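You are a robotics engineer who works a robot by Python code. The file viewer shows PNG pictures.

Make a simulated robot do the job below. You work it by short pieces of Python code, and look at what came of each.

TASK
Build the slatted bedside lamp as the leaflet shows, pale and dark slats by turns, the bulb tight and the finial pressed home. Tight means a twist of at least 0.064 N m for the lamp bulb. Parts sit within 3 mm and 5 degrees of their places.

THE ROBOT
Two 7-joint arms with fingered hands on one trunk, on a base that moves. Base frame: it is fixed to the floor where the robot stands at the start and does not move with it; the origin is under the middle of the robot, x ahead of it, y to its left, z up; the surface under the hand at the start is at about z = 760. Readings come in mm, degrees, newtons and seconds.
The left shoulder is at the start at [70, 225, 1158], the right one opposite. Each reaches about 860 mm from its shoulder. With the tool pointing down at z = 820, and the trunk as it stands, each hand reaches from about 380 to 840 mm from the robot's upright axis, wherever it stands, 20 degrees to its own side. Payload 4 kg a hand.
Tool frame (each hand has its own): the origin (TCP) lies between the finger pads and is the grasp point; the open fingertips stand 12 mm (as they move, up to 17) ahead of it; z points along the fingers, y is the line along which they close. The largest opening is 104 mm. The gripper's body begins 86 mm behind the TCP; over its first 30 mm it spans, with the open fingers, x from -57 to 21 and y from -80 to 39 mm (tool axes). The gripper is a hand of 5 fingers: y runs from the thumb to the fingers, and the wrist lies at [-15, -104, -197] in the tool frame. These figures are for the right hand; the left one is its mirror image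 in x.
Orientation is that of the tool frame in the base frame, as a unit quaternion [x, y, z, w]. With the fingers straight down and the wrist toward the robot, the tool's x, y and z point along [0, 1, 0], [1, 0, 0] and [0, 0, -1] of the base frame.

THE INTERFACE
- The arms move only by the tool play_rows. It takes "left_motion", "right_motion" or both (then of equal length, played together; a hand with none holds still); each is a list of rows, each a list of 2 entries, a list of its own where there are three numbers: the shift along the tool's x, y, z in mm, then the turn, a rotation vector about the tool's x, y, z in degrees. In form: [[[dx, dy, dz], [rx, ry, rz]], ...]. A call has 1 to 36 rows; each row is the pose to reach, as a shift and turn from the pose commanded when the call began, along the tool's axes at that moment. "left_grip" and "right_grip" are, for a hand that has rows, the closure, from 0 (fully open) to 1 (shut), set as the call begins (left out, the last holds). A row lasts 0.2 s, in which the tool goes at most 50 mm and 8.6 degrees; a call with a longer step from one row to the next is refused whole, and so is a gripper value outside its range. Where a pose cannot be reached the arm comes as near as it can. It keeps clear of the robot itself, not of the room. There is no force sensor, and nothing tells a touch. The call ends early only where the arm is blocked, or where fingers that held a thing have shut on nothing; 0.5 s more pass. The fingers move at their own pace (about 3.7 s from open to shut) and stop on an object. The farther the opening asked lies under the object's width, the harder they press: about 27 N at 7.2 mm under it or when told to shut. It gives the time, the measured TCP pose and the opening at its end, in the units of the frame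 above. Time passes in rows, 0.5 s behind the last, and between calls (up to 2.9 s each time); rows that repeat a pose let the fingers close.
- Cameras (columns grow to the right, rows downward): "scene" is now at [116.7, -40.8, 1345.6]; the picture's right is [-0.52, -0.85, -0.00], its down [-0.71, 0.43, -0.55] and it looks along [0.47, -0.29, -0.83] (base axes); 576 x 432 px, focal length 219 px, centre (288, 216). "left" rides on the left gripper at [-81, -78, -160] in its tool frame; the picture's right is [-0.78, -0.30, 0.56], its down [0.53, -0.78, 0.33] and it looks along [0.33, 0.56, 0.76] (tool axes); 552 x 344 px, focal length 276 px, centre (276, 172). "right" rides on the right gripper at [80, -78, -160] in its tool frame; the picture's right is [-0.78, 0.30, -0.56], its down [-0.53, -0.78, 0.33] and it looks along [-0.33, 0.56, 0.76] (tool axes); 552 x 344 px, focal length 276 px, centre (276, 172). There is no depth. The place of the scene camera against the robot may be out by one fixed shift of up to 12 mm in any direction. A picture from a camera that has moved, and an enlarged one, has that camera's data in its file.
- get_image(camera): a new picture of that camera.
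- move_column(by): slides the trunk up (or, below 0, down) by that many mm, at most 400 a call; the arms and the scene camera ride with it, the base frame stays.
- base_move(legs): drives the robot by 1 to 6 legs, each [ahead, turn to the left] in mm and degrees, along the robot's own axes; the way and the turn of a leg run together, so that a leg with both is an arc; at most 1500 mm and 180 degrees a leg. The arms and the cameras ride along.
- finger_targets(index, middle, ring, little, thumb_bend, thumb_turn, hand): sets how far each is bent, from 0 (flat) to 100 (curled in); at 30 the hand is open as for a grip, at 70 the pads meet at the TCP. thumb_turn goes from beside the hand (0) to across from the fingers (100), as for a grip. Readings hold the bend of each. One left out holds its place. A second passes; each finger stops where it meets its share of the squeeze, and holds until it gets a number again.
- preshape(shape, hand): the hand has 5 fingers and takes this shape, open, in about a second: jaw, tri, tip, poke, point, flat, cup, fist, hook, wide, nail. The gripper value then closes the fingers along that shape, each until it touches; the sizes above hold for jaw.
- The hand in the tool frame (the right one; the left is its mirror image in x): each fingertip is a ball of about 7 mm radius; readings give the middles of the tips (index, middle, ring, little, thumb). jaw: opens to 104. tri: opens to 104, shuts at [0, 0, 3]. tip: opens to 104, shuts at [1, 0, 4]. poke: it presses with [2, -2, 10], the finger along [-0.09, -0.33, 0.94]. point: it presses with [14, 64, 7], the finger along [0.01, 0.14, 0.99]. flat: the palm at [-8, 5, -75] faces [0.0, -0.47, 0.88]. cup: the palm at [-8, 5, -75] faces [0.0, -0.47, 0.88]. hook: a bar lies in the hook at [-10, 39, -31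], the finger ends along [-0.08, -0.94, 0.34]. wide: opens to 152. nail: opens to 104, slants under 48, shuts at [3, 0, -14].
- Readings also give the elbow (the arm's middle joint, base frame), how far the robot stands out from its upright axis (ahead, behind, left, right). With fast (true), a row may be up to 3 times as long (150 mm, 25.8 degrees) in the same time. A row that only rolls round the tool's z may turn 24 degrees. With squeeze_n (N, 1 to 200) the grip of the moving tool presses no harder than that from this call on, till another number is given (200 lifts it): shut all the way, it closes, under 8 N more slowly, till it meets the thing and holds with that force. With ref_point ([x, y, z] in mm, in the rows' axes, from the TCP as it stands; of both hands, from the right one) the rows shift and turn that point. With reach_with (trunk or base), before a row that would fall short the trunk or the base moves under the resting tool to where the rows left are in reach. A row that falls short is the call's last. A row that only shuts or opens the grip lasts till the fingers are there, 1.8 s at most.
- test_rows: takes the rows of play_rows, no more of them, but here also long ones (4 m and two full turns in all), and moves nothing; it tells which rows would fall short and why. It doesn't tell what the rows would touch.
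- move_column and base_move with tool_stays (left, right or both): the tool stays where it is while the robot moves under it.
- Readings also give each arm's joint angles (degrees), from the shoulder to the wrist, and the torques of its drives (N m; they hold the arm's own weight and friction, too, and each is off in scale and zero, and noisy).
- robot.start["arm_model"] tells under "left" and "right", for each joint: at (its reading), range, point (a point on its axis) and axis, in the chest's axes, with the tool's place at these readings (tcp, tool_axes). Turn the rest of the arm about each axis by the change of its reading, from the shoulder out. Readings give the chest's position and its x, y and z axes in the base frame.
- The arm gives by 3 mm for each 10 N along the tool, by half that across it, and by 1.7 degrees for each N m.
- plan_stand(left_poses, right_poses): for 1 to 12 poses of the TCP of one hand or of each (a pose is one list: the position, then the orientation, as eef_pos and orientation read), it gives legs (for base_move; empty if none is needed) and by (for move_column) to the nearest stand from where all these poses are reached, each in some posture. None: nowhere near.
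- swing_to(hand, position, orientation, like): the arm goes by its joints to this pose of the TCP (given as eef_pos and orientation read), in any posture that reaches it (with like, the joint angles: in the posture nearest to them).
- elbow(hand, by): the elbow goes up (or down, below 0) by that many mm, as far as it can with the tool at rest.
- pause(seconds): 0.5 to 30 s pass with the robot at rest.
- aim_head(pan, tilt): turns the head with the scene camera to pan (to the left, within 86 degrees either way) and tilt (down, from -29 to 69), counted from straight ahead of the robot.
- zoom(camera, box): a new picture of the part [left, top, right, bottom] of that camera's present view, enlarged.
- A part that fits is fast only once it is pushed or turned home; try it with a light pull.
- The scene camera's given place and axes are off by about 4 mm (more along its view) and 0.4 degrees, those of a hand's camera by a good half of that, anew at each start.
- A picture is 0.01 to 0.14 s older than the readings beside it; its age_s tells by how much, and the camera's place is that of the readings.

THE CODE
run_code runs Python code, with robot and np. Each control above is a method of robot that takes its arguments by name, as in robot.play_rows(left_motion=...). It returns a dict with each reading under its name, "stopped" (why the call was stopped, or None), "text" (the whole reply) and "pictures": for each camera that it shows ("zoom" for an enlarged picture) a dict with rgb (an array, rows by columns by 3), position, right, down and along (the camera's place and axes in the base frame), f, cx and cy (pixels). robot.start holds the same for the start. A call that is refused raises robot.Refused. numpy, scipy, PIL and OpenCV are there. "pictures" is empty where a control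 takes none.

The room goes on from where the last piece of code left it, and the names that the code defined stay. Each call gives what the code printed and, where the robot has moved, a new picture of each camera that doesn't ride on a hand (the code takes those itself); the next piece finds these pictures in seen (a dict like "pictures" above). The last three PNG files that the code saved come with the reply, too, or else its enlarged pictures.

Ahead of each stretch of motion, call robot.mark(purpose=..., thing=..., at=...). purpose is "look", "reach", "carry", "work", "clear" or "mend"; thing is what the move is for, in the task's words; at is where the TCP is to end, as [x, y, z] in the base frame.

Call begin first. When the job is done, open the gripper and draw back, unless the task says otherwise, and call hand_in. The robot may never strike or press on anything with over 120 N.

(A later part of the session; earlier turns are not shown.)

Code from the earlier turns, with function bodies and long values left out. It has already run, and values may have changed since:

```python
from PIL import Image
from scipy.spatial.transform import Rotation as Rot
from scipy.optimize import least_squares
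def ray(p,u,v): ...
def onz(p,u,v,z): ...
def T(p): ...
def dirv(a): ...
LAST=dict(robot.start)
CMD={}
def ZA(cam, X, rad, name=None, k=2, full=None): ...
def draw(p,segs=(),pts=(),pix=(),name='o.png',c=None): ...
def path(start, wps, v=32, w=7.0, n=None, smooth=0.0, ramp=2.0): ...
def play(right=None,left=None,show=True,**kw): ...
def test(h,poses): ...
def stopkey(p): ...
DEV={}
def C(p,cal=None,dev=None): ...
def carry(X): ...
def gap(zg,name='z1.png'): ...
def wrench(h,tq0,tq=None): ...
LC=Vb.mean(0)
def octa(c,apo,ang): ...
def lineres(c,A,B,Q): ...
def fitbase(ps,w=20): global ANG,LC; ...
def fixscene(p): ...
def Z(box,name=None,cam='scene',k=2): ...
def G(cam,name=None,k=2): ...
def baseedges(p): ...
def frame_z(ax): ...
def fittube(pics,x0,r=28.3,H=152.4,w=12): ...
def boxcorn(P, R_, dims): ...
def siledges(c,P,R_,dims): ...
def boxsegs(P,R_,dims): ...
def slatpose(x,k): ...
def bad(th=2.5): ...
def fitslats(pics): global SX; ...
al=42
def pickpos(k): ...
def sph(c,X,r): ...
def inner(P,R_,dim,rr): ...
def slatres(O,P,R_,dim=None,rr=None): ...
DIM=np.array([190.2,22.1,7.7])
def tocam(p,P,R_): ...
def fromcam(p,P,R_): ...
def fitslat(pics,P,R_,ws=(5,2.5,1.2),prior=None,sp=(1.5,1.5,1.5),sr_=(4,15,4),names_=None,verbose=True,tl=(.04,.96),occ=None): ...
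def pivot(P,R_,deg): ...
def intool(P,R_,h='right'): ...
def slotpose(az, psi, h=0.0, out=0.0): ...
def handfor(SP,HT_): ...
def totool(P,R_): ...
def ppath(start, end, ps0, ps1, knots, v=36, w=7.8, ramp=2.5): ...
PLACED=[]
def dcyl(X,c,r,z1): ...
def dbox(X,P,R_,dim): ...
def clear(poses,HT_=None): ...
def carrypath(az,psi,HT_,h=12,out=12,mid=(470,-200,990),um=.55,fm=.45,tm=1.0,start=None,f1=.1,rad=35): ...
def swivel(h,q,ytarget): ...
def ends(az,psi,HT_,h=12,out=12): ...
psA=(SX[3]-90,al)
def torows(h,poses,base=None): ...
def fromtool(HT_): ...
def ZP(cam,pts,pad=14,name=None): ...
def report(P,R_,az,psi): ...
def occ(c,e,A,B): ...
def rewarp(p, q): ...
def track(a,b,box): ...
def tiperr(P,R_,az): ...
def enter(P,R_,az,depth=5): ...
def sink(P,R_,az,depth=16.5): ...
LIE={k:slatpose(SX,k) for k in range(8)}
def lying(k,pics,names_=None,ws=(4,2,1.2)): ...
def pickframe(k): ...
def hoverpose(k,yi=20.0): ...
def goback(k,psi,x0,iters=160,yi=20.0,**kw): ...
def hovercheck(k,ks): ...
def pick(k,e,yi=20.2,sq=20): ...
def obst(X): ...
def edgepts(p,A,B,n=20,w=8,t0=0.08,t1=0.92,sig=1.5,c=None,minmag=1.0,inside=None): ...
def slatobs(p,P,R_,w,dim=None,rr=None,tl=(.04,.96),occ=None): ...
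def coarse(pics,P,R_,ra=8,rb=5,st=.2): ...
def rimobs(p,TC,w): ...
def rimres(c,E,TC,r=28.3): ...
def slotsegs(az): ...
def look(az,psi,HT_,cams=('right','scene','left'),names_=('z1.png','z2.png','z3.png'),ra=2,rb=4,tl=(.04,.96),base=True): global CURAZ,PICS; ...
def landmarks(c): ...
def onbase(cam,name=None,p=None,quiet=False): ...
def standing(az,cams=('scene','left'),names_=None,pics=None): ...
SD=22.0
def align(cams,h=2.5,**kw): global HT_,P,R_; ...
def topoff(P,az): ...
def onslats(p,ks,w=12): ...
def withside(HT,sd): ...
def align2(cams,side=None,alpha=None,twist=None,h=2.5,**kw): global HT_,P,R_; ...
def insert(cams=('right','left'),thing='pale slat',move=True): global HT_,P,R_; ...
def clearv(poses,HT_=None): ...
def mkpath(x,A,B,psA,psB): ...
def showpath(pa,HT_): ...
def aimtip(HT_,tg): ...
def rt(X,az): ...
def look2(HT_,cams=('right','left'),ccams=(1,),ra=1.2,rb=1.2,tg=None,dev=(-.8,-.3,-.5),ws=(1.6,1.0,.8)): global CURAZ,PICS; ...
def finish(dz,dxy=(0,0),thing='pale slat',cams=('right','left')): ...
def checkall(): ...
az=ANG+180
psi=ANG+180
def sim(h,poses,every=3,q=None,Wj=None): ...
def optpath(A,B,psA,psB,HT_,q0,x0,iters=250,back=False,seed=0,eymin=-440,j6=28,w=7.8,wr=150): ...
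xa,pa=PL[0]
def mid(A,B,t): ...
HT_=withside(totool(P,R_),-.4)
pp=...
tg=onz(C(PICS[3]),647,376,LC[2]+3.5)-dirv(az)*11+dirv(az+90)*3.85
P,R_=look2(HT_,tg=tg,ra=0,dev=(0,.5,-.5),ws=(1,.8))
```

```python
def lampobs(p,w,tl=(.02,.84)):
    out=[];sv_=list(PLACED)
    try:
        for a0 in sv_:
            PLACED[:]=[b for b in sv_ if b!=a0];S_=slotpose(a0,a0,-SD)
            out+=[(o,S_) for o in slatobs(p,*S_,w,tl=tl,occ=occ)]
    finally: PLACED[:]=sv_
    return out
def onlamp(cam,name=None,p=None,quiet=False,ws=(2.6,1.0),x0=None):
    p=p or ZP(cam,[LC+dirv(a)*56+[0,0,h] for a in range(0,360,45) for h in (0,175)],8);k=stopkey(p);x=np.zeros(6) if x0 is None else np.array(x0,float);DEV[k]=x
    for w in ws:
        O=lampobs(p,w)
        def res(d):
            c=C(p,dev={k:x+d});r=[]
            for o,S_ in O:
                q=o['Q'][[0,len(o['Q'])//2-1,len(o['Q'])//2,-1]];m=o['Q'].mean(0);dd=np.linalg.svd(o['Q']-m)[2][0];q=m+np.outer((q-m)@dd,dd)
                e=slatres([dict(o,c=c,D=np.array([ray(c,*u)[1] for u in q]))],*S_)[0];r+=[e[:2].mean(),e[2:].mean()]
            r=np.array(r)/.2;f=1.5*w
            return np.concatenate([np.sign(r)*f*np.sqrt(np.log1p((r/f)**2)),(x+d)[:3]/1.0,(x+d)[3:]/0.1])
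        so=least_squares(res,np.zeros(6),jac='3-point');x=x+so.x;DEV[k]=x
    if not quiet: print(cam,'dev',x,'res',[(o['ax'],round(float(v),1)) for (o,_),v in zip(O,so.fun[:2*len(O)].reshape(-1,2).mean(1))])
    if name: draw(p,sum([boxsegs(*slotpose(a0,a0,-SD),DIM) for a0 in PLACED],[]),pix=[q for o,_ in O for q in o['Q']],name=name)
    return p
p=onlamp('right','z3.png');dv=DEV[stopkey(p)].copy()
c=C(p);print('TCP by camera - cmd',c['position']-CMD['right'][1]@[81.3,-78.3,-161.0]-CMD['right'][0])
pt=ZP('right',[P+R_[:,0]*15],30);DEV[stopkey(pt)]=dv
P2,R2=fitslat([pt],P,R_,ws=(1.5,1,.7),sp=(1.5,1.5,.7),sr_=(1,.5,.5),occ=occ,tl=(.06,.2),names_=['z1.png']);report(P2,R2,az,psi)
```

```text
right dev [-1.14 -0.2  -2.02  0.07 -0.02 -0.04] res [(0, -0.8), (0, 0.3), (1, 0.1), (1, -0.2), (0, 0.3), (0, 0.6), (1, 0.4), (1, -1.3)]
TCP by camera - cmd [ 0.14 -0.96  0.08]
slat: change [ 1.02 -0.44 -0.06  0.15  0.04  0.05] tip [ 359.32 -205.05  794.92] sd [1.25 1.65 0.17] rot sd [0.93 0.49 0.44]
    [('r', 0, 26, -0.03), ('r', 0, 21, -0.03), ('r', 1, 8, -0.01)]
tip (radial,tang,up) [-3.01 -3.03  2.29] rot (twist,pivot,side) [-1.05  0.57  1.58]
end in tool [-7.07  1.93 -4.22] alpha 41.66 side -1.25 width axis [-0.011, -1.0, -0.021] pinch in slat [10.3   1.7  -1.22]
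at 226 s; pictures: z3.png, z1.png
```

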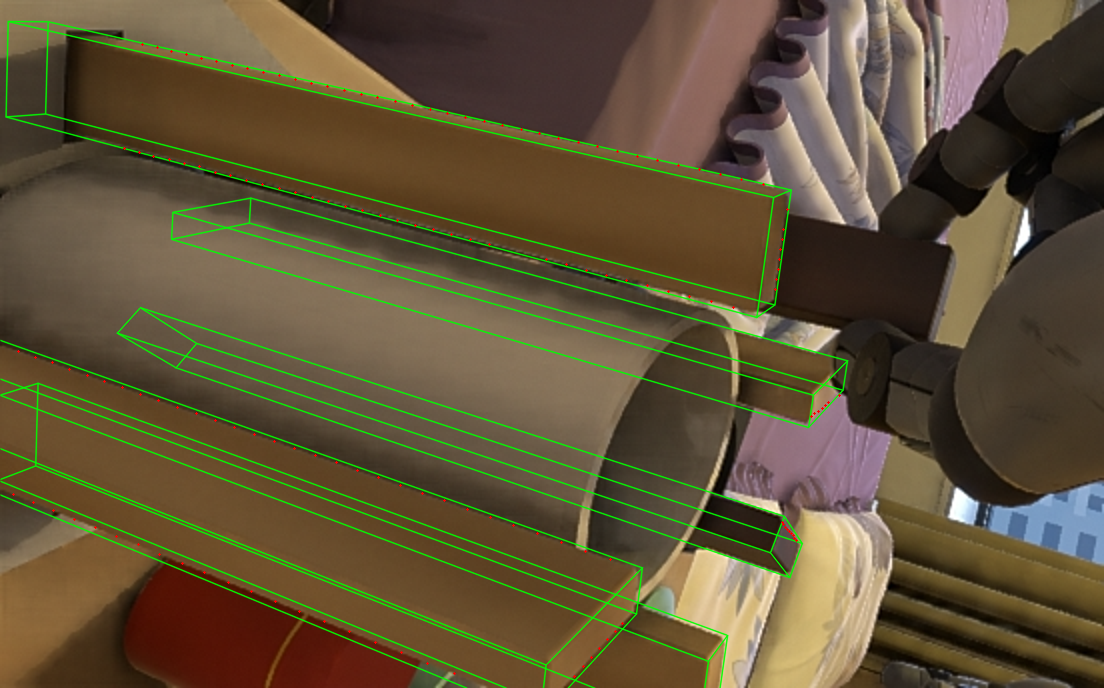

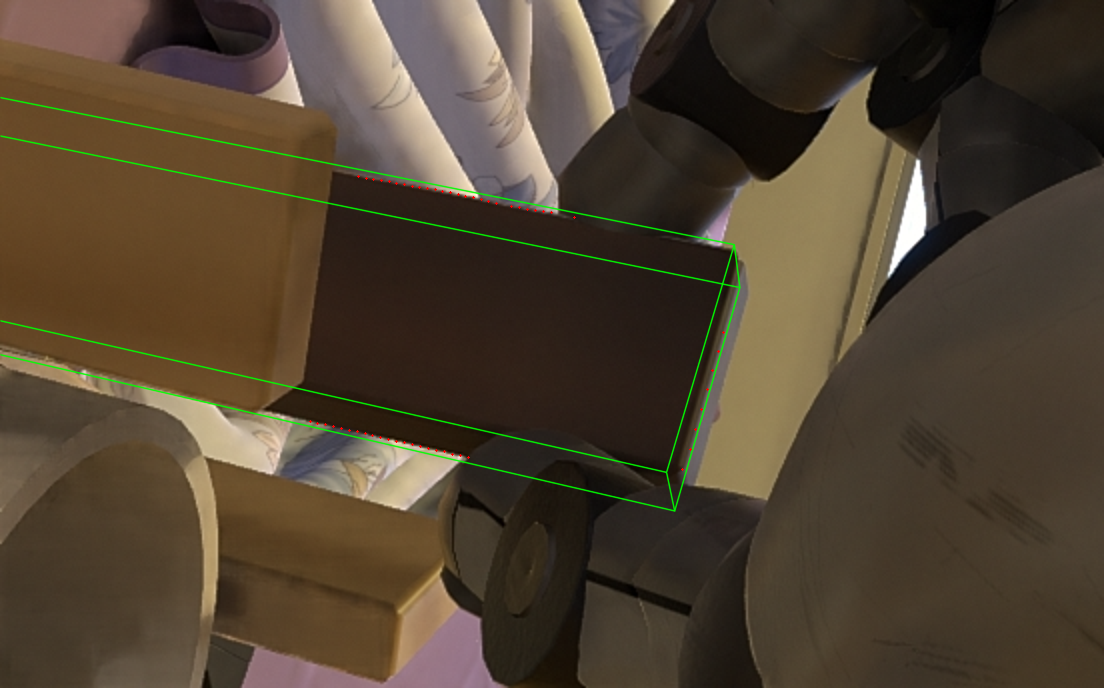

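```python
def fromends(top,foot,Rw):
    a=(foot-top)/np.linalg.norm(foot-top);w=Rw[:,1]-a*(a@Rw[:,1]);w/=np.linalg.norm(w);return foot-a*DIM[0],np.stack([a,w,np.cross(a,w)],1)
P,R_=fromends(P2,LC+dirv(az)*(45.15-3.0)-dirv(az+90)*1.5+[0,0,3.6],R2);report(P,R_,az,psi)
HT_=totool(P,R_)
play(right=path(CMD['right'],[handfor(slotpose(az,psi,2.8),HT_),handfor(slotpose(az,psi,-4.5),HT_)],v=3.0,w=1.0,ramp=1.5))
P,R_=look2(HT_,tg=LC+dirv(az)*45.15,ra=0,ws=(1.0,.8),dev=dv[:3]);Image.fromarray(PICS[3]['rgb']).save('z3.png');print(topoff(P,az),LAST['right_fingertips'][0],LAST['right_fingertips'][4])
```

```text
tip (radial,tang,up) [-3.  -1.5  3.6] rot (twist,pivot,side) [-1.04  0.11  1.58]
end in tool [-8.06  1.96 -5.09] alpha 41.2 side -1.24 width axis [-0.011, -1.0, -0.021] pinch in slat [11.61  1.7  -1.3 ]
t=227.5 right at [ 354.65 -206.43  971.35] err [-1.05  1.55  2.48] [ 0.33 -0.16  0.16] w=19.6
   q=[77.5, 28.6, -126.9, 91.4, -24.8, 50.7, -2.3] tq=[12.02, 0.3, 3.5, 0.34, 0.01, 0.02, 0.13] elbowT=[ 356. -403. 1321.] chestz=1398.2
slat: change [-0.87  0.59 -0.24 -0.26  0.01 -0.04] tip [ 355.64 -205.82  789.  ] sd [1.56 2.85 0.18] rot sd [1.94 0.99 0.15]
    [('r', 1, 9, 0.02), ('l', 0, 34, -0.19), ('l', 0, 8, 0.08)]
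tip (radial,tang,up) [-0.46 -0.26 -3.63] rot (twist,pivot,side) [-0.26  0.01 -0.04]
end in tool [-8.88  1.38 -5.5 ] alpha 41.21 side -1.2 width axis [-0.013, -1.0, -0.017] pinch in slat [12.49  1.11 -1.06]
[-0.6  -0.23] [0.8, 16.3, 4.1] [-0.9, -15.2, 3.4]
at 228 s; pictures: scene, z1.png, z2.png, z3.png
```

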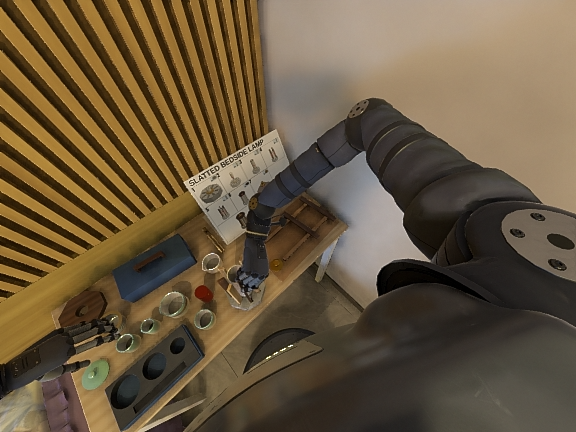

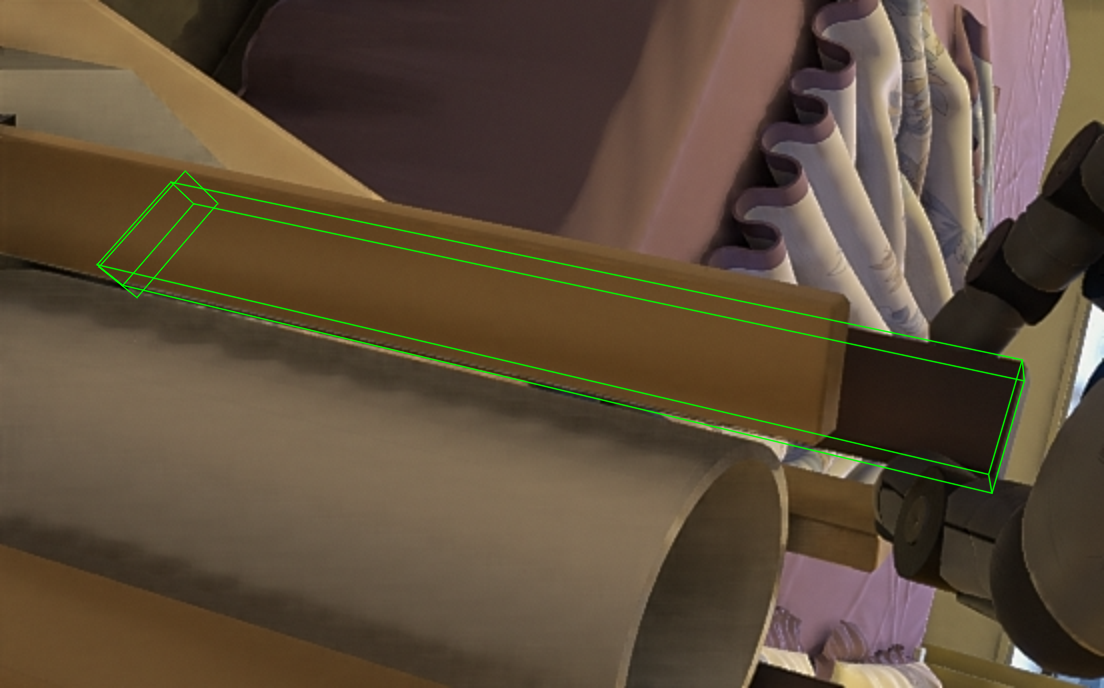

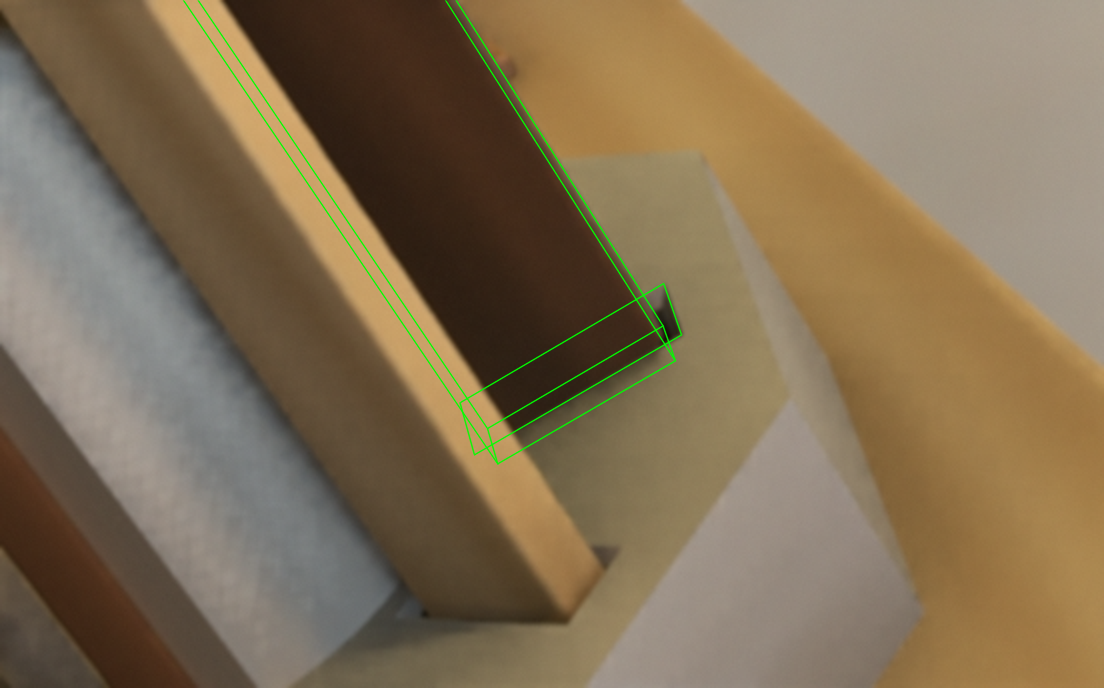

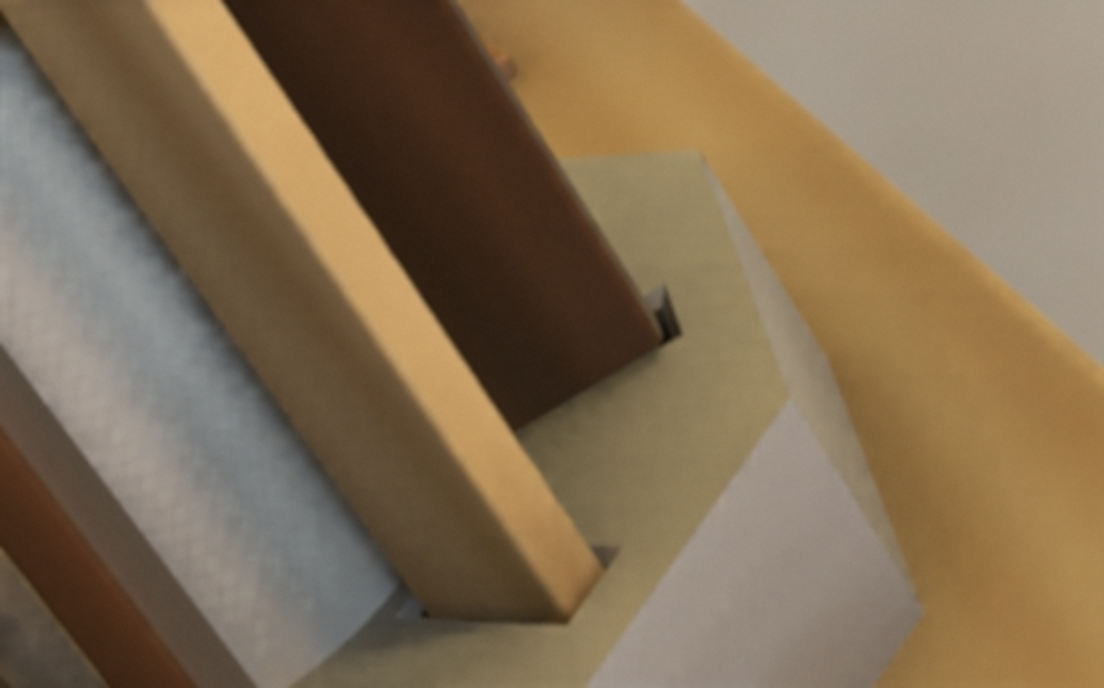

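```python
TQ0=[13.7, 0.7, 5.14, 1.46, 0.69, 0.67, 0.01]
print(wrench('right',TQ0))
p=onlamp('right',x0=dv);dv=DEV[stopkey(p)].copy()
pt=ZP('right',[P+R_[:,0]*15],30);DEV[stopkey(pt)]=dv
P2,R2=fitslat([pt],P,R_,ws=(1.5,1,.7),sp=(1.5,1.5,.7),sr_=(1,.5,.5),occ=occ,tl=(.06,.2),names_=['z1.png']);report(P2,R2,az,psi)
pl=ZA('left',LC+dirv(az)*50,14,'z3.png');draw(pl,boxsegs(*slotpose(az,az,-2),DIM)+slotsegs(az),name='z2.png');
```

```text
([4.597, -0.278, 5.434, 0.003], [0.367, 0.446, 0.918, 0.035])
right dev [ 1.19  0.35 -2.23  0.02  0.03 -0.06] res [(0, -0.7), (0, 0.3), (1, 0.0), (0, 0.3), (0, 1.5), (1, 0.1), (1, -0.5)]
slat: change [-0.   -0.29 -0.32  0.37  0.04  0.  ] tip [ 355.66 -205.3   789.  ] sd [1.39 1.68 1.5 ] rot sd [0.94 0.49 0.47]
    [('r', 0, 15, -0.07), ('r', 0, 14, -0.07)]
tip (radial,tang,up) [-0.18 -0.7  -3.63] rot (twist,pivot,side) [ 0.11  0.05 -0.04]
end in tool [-9.08  1.67 -5.26] alpha 41.25 side -1.21 width axis [-0.009, -1.0, -0.022] pinch in slat [12.49  1.4  -0.75]
at 228 s; pictures: z1.png, z3.png, z2.png
```

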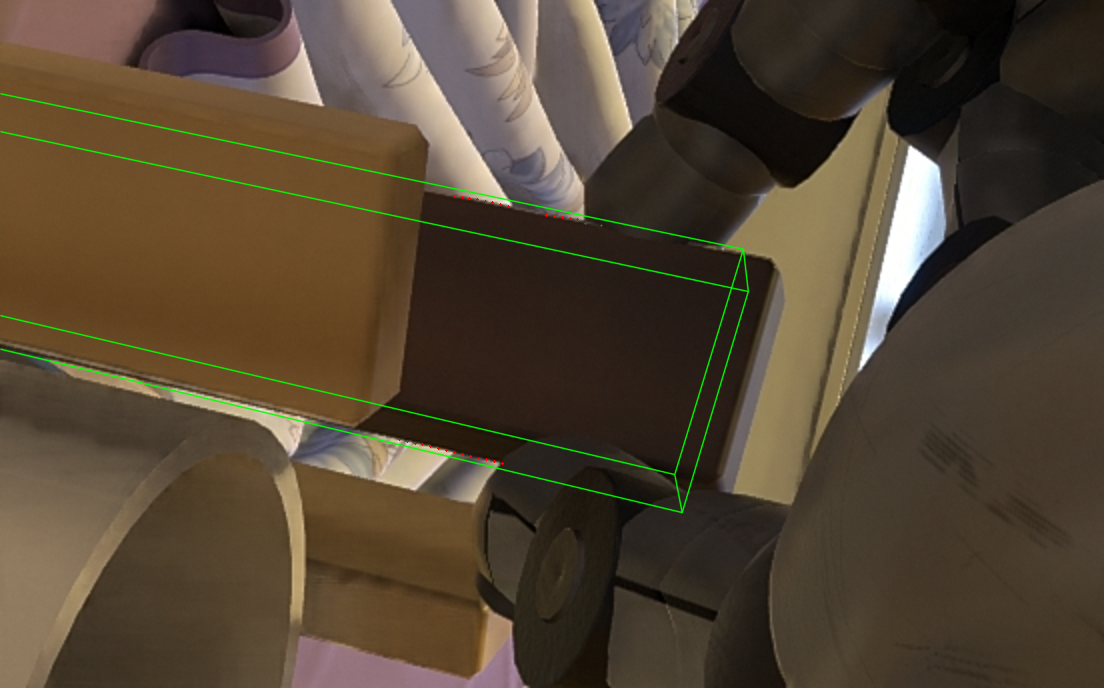

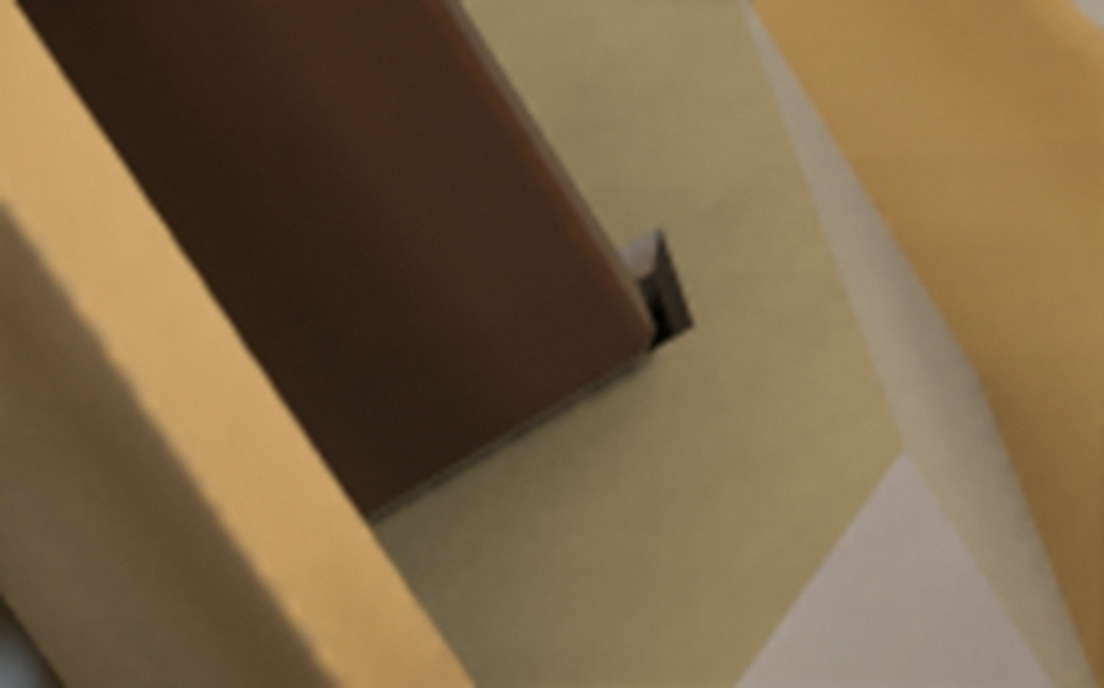

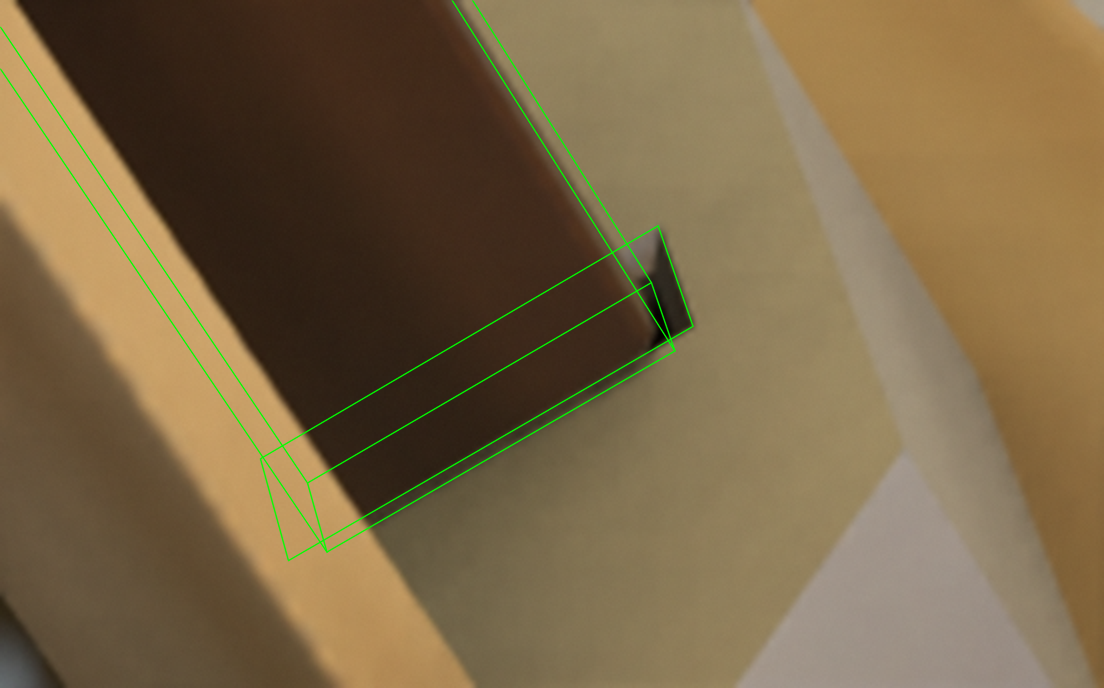

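```python
print([rt(onz(C(pl),*u,LC[2]),az) for u in [(650,353),(510,441),(376,523)]])
p0,R0=CMD['right'];d=dirv(az)*0.9+dirv(az+90)*2.6
robot.mark(purpose='mend',thing='dark slat',at=(p0+d).round().tolist())
play(right=[(p0+[0,0,2.5],R0),(p0+d*.4+[0,0,4],R0),(p0+d+[0,0,4],R0),(p0+d+[0,0,3],R0),(p0+d+[0,0,0.5],R0),(p0+d-[0,0,1.5],R0)])
print(wrench('right',TQ0),LAST['right_fingertips'][0],LAST['right_fingertips'][4])
onbase('left',quiet=True);p=onlamp('right',x0=dv);dv=DEV[stopkey(p)].copy()
pt=ZP('right',[P+R_[:,0]*15],30);DEV[stopkey(pt)]=dv
P,R_=aimtip((HT_[0]-HT_[1][:,0]*1.5,HT_[1]),LC+dirv(az)*45.15);print(tiperr(P,R_,az));draw(pt,boxsegs(P,R_,DIM),name='z1.png')
pl=ZA('left',LC+dirv(az)*50,14,'z3.png');draw(pl,boxsegs(*slotpose(az,az,-2),DIM)+slotsegs(az),name='z2.png');
```

```text
[array([10.1 , -5.83,  0.  ]), array([ 1.22, -6.48,  0.  ]), array([-7.37, -6.91,  0.  ])]
t=229.0 right at [ 353.58 -209.4   967.48] err [0.12 0.17 0.11] [ 0.16 -0.13  0.05] w=16.3
   q=[76.9, 28.7, -127.0, 91.0, -25.1, 50.7, -2.7] tq=[14.13, 0.23, 5.07, 1.76, 0.62, 0.57, 0.1] elbowT=[ 356. -401. 1317.] chestz=1397.1
([0.516, -0.096, 0.646, 0.077], [0.367, 0.445, 0.917, 0.035]) [0.0, 16.1, 4.4] [0.4, -14.9, 3.3]
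right dev [-0.35 -0.47 -1.13  0.07  0.02 -0.03] res [(0, -0.5), (0, 0.1), (0, 0.2), (0, 0.4), (1, 0.5), (1, -0.8)]
[-0.   -0.   -4.48]
at 229 s; pictures: scene, z1.png, z3.png, z2.png
```

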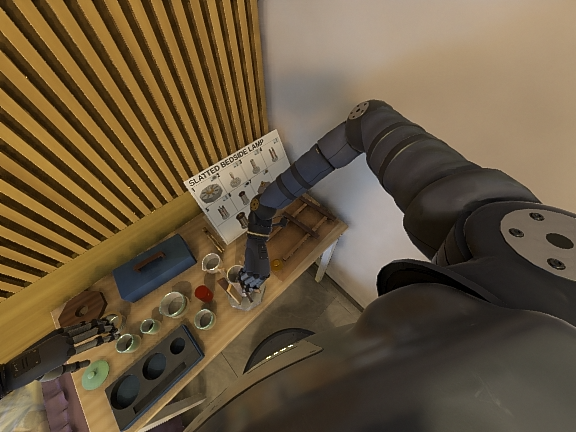

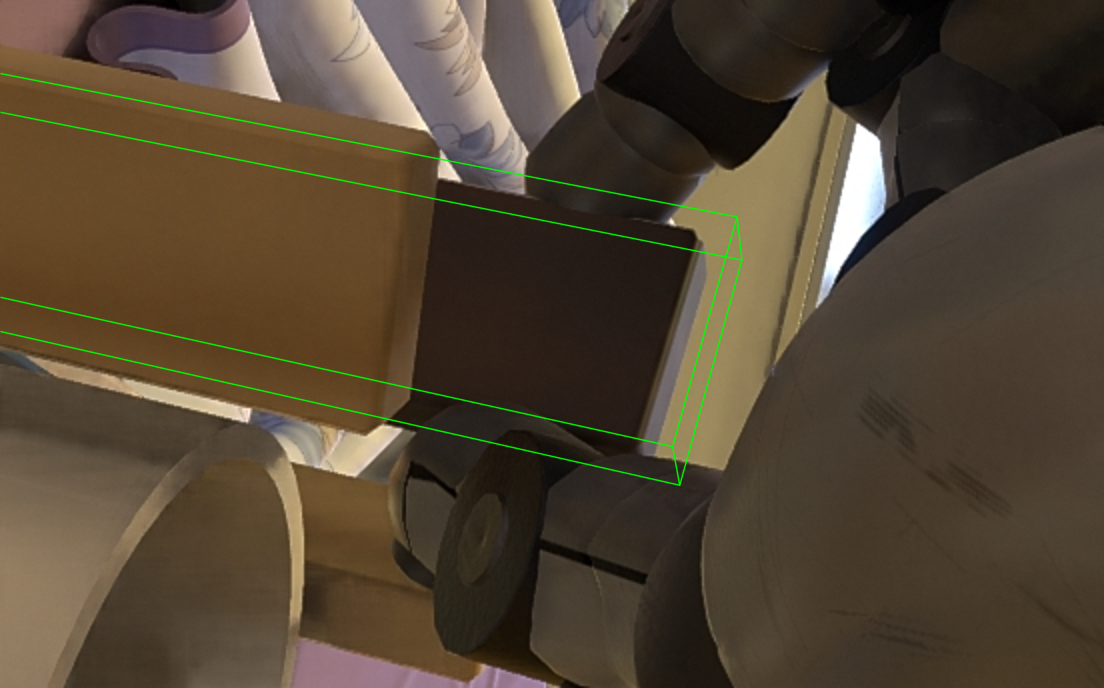

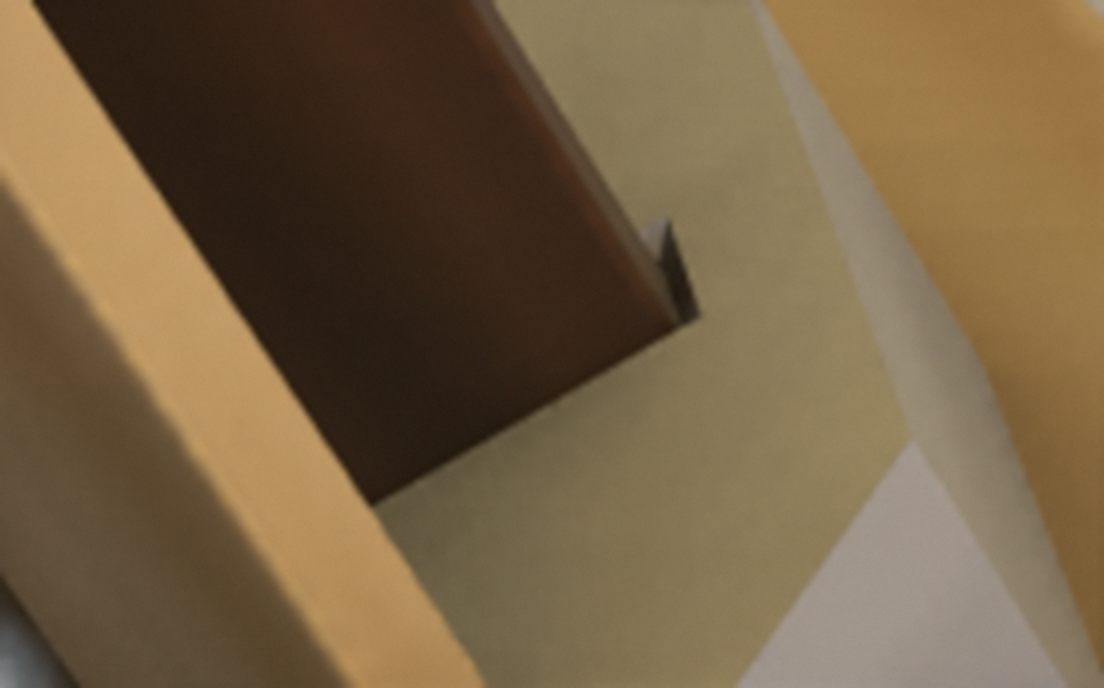

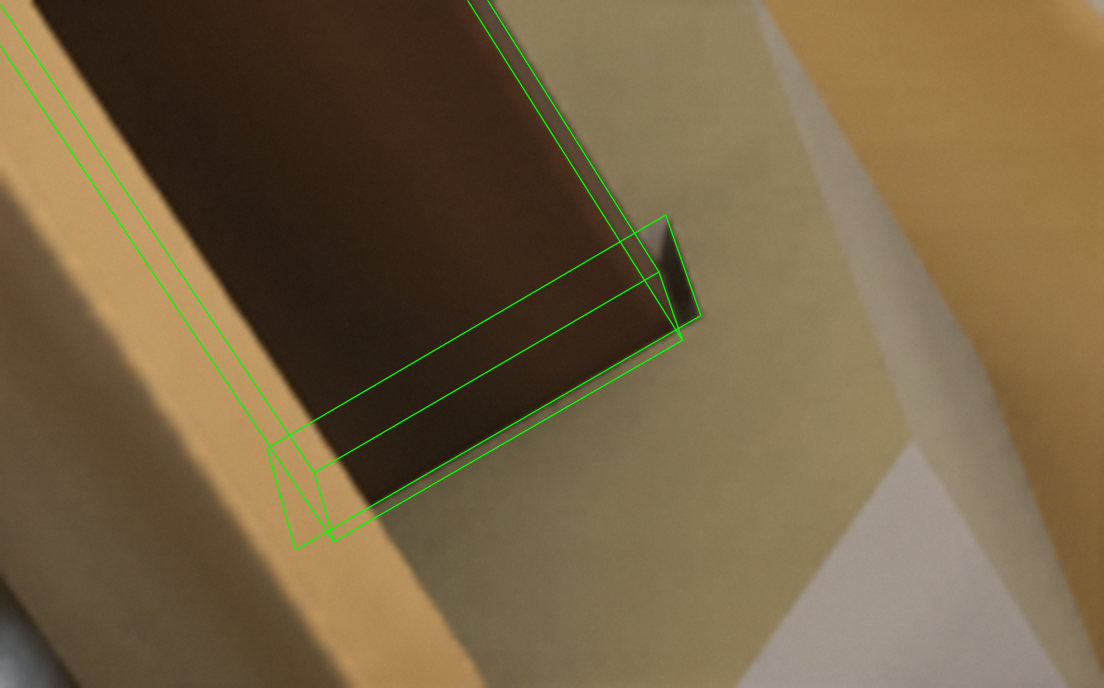

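```python
robot.mark(purpose='carry',thing='dark slat',at=(CMD['right'][0]-[0,0,8]).round().tolist())
finish(7.8,(0.3,-2.0),thing='dark slat')
pts=sum([list(boxcorn(*LIE[k],DIM).values()) for k in LIE],[])
pp=goback(4,psi,[400,-230,960,.25,.55,390,-50,1000,.54,.86,-8,25,12,.87,1.02],260,yi=18.7) if False else None
def goback(k,psi,x0,iters=160,yi=20.0,**kw):
    B=(CMD['right'][0]+[0,0,20],CMD['right'][1]);A=hoverpose(k,yi)
    x,pp=optpath(A,B,psA,(psi,al-90),None,LAST['right_joint angles'],x0,iters,back=True,**kw)
    p0,R0=CMD['right'];n=len(pp)
    return [(p0+[0,0,3],R0),(p0+[0,0,10],R0)]+[(p-[0,0,3*(i==0)],r) for i,(p,r) in enumerate(pp)]
pp=goback(4,psi,[400,-230,960,.25,.55,390,-50,1000,.54,.86,-8,25,12,.87,1.02],350,yi=18.7,j6=0,w=8.45,eymin=-452)
sim('right',pp,3);print(np.array([T(p) for p,_ in pp]).round()[::2]);test('right',pp);print(np.round(clearv(pp)['hand-slats']))
```

```text
{'hand-tube': 3.2, 'hand-slats': 2.5}
t=230.2 right at [ 353.9  -207.46  960.49] err [-0.47  0.31  0.92] [ 0.13 -0.12  0.13] w=16.4
   q=[75.9, 28.2, -126.9, 89.7, -25.2, 50.8, -3.2] tq=[13.36, 0.21, 4.82, 1.54, 0.65, 0.61, 0.09] elbowT=[ 356. -397. 1313.] chestz=1397.2
[-0.3, 19.0, 4.3] [0.1, -18.5, 3.1]
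32.8 36 {'ey': -452, 'er': np.float64(0.0), 'mg': 10, 'j6': 5, 'dq': 11, 'q': array([-15.,  30., -25.,  85., -45., -45., 156.]), 'wr': 209} [ 392.43 -202.1   966.73    0.24    0.51  390.38 -127.8  1000.      0.5     0.91   19.71   26.4    14.88    0.78    1.04] {'hand-tube': (24, 0), 'hand-table': (23, 35), 'hand-slats': (10, 0), 'hand-lying': (8, 35)}
0 [  76.   28. -127.   90.  -25.   51.   -3.] 0.0 el [ 356. -397. 1315.] wr [ 484. -211. 1102.]
3 [  78.   32. -126.   96.  -24.   44.    0.] 0.0 el [ 345. -413. 1324.] wr [ 466. -214. 1119.]
6 [  71.   40. -123.  110.  -20.   15.    3.] 0.0 el [ 306. -444. 1303.] wr [ 391. -207. 1122.]
9 [  56.   44. -113.  122.  -20.  -16.    4.] 0.0 el [ 260. -452. 1252.] wr [ 316. -174. 1125.]
12 [  40.   43. -103.  129.  -26.  -45.    9.] 0.0 el [ 216. -440. 1200.] wr [ 259. -139. 1133.]
15 [ 30.  42. -97. 133. -30. -69.  18.] 0.0 el [ 184. -428. 1173.] wr [ 230. -122. 1147.]
18 [ 23.  39. -88. 134. -27. -87.  28.] 0.0 el [ 171. -408. 1150.] wr [ 238. -105. 1161.]
21 [ 19.  35. -77. 132. -20. -98.  41.] 0.0 el [ 162. -390. 1134.] wr [ 268. -100. 1173.]
24 [ 13.  36. -65. 131. -13. -98.  57.] 0.0 el [ 137. -390. 1130.] wr [ 292. -124. 1174.]
27 [  5.  40. -53. 130. -10. -92.  77.] 0.0 el [  96. -402. 1137.] wr [ 297. -166. 1160.]
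30 [ -6.  46. -42. 123. -12. -76. 101.] 0.0 el [  46. -418. 1157.] wr [ 287. -227. 1113.]
33 [-15.  43. -32. 109. -23. -59. 128.] 0.0 el [  11. -401. 1154.] wr [ 272. -280. 1037.]
36 [-16.  31. -25.  87. -43. -46. 155.] 0.0 el [  12. -348. 1117.] wr [ 268. -309.  946.]
37 [-15.  30. -25.  85. -45. -45. 156.] 0.0 el [  15. -343. 1114.] wr [ 268. -308.  938.]
[[ 407.  -53.  963.]
 [ 408.  -51.  977.]
 [ 411.  -39.  984.]
 [ 413.  -28.  989.]
 [ 415.  -21.  993.]
 [ 414.  -24.  996.]
 [ 409.  -43.  997.]
 [ 401.  -75.  999.]
 [ 393. -109. 1000.]
 [ 390. -133. 1000.]
 [ 390. -149.  997.]
 [ 390. -163.  990.]
 [ 391. -178.  981.]
 [ 392. -197.  970.]
 [ 395. -227.  952.]
 [ 400. -269.  924.]
 [ 406. -317.  890.]
 [ 413. -368.  850.]
 [ 417. -404.  809.]]
38 rows: every row is in reach
[ -2.   1.   7.  11.  14.  16.  18.  20.  22.  23.  25.  25.  26.  27.  28.  29.  29.  33.  39.  43.  48.  54.  61.  69.  79.  85.  91.  99. 112. 127. 138.
 144. 154. 167. 182. 196. 201. 200.]
at 231 s; pictures: scene, z1.png, z2.png
```

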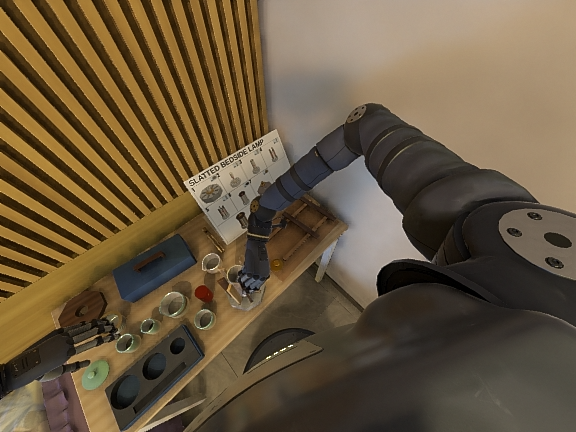

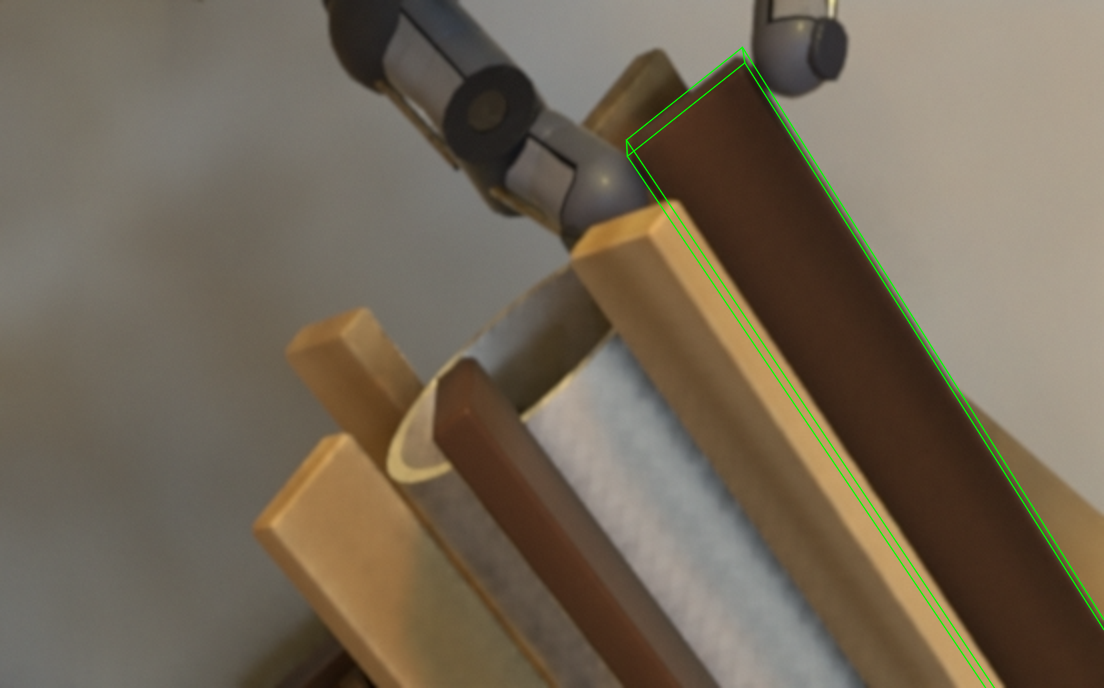

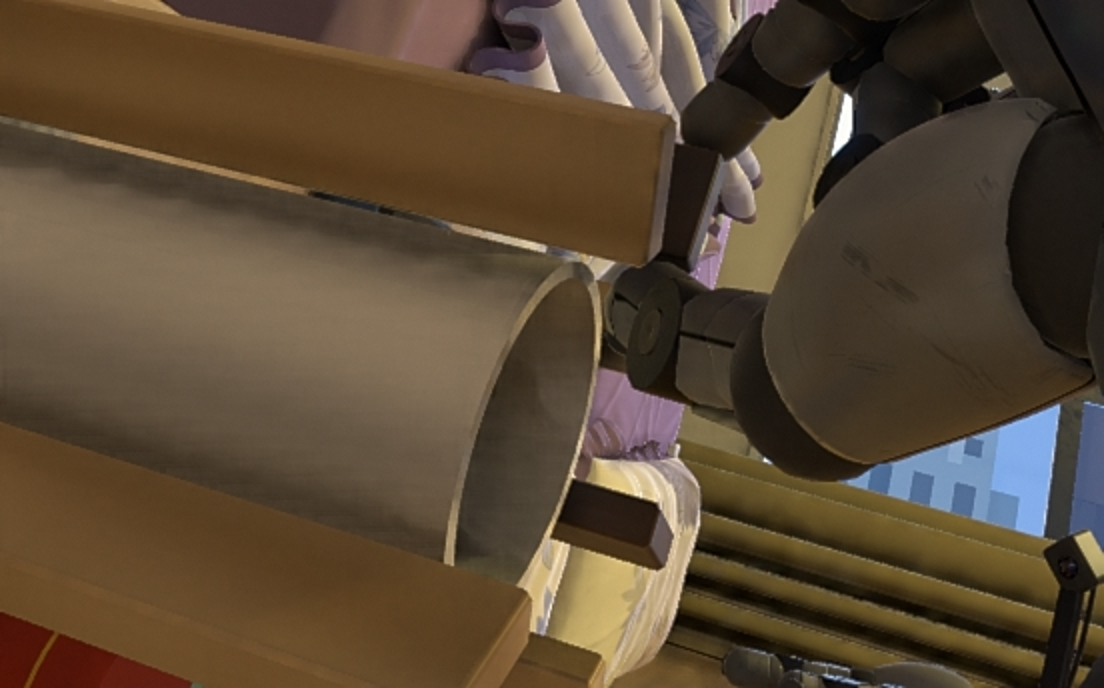

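```python
play(right=pp[:2],show=False)
robot.mark(purpose='reach',thing='dark slat',at=pp[-1][0].round().tolist())
play(right=pp[2:])
a=ZP('scene',pts,15)
for k in LIE: lying(k,[a],ws=(3,1.5,1))
e_,a_=hovercheck(4,[4,7]);checkall()
ZA('scene',LC+[0,0,80],110,'z3.png');
```

```text
t=240.4 right at [ 225.83 -535.43  800.59] err [-0.75 -0.8  -0.37] [-0.13  0.01  0.19] w=20.3
   q=[-15.6, 29.4, -23.2, 84.5, -45.5, -43.8, 155.1] tq=[2.54, 5.5, 2.86, 4.81, -0.72, -0.09, 0.01] elbowT=[  14. -341. 1112.] chestz=1397.8
slat: change [ 0.26 -0.18 -0.    0.    0.    0.03] tip [ 403.75 -583.29  779.19] sd [0.16 0.27 0.07] rot sd [0.02 0.02 0.16]
    [('s', 0, 19, -0.3), ('s', 0, 29, -0.24), ('s', 1, 7, 0.03)]
slat 4 off its start place [-0.15 -0.3  -0.  ] 3.79
slat: change [-0.44 -0.37 -0.    0.    0.01  0.15] tip [ 365.32 -692.94  779.18] sd [0.15 0.28 0.07] rot sd [0.02 0.02 0.15]
    [('s', 0, 31, -0.19), ('s', 0, 33, -0.19), ('s', 1, 9, -0.65), ('s', 1, 8, -0.16)]
slat 7 off its start place [ 0.06 -3.07 -0.  ] 3.45
onslats [ 1.08 -0.87 -2.64 -0.12 -0.06  0.12] 8 0.76
TCP by camera - commanded, (along,left,up): [-1.95 -0.16  1.17] [0.0, 17.9, 3.5] [0.1, -18.5, 3.1]
-80 top (radial,tang) [-0.06 -0.17] depth 21.84 sd [0.14 0.09 0.12] [('s', 0, -0.1), ('s', 0, -0.2), ('s', 1, 0.2), ('l', 0, 0.2), ('l', 1, -0.1)]
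100 top (radial,tang) [-0.11 -0.05] depth 21.66 sd [0.11 0.09 0.11] [('s', 0, -0.1), ('s', 0, -0.0), ('s', 1, 0.0), ('l', 0, 0.3), ('l', 0, 0.7), ('l', 1, -0.0)]
-171 top (radial,tang) [-0.43  0.82] depth 22.13 sd [0.18 0.13 0.13] [('s', 0, -0.1), ('s', 0, -0.1), ('s', 1, -0.0), ('l', 1, 0.0)]
9 top (radial,tang) [-0.56  0.26] depth 21.76 sd [0.16 0.1  0.12] [('s', 0, -0.2), ('s', 0, -0.0), ('s', 1, -0.1), ('l', 0, 0.3), ('l', 0, 0.8), ('l', 1, 0.0)]
54 top (radial,tang) [-0.65 -0.11] depth 22.06 sd [0.11 0.09 0.2 ] [('s', 0, -0.2), ('s', 0, -0.1), ('s', 1, 0.3), ('l', 0, -0.0), ('l', 0, 0.1), ('l', 1, -0.1)]
144 top (radial,tang) [-0.1   0.09] depth 21.9 sd [0.14 0.08 0.11] [('s', 0, 0.1), ('s', 0, 0.2), ('s', 1, 0.1), ('l', 0, -0.0), ('l', 1, 0.0)]
at 240 s; pictures: scene, z1.png, z2.png, z3.png
```

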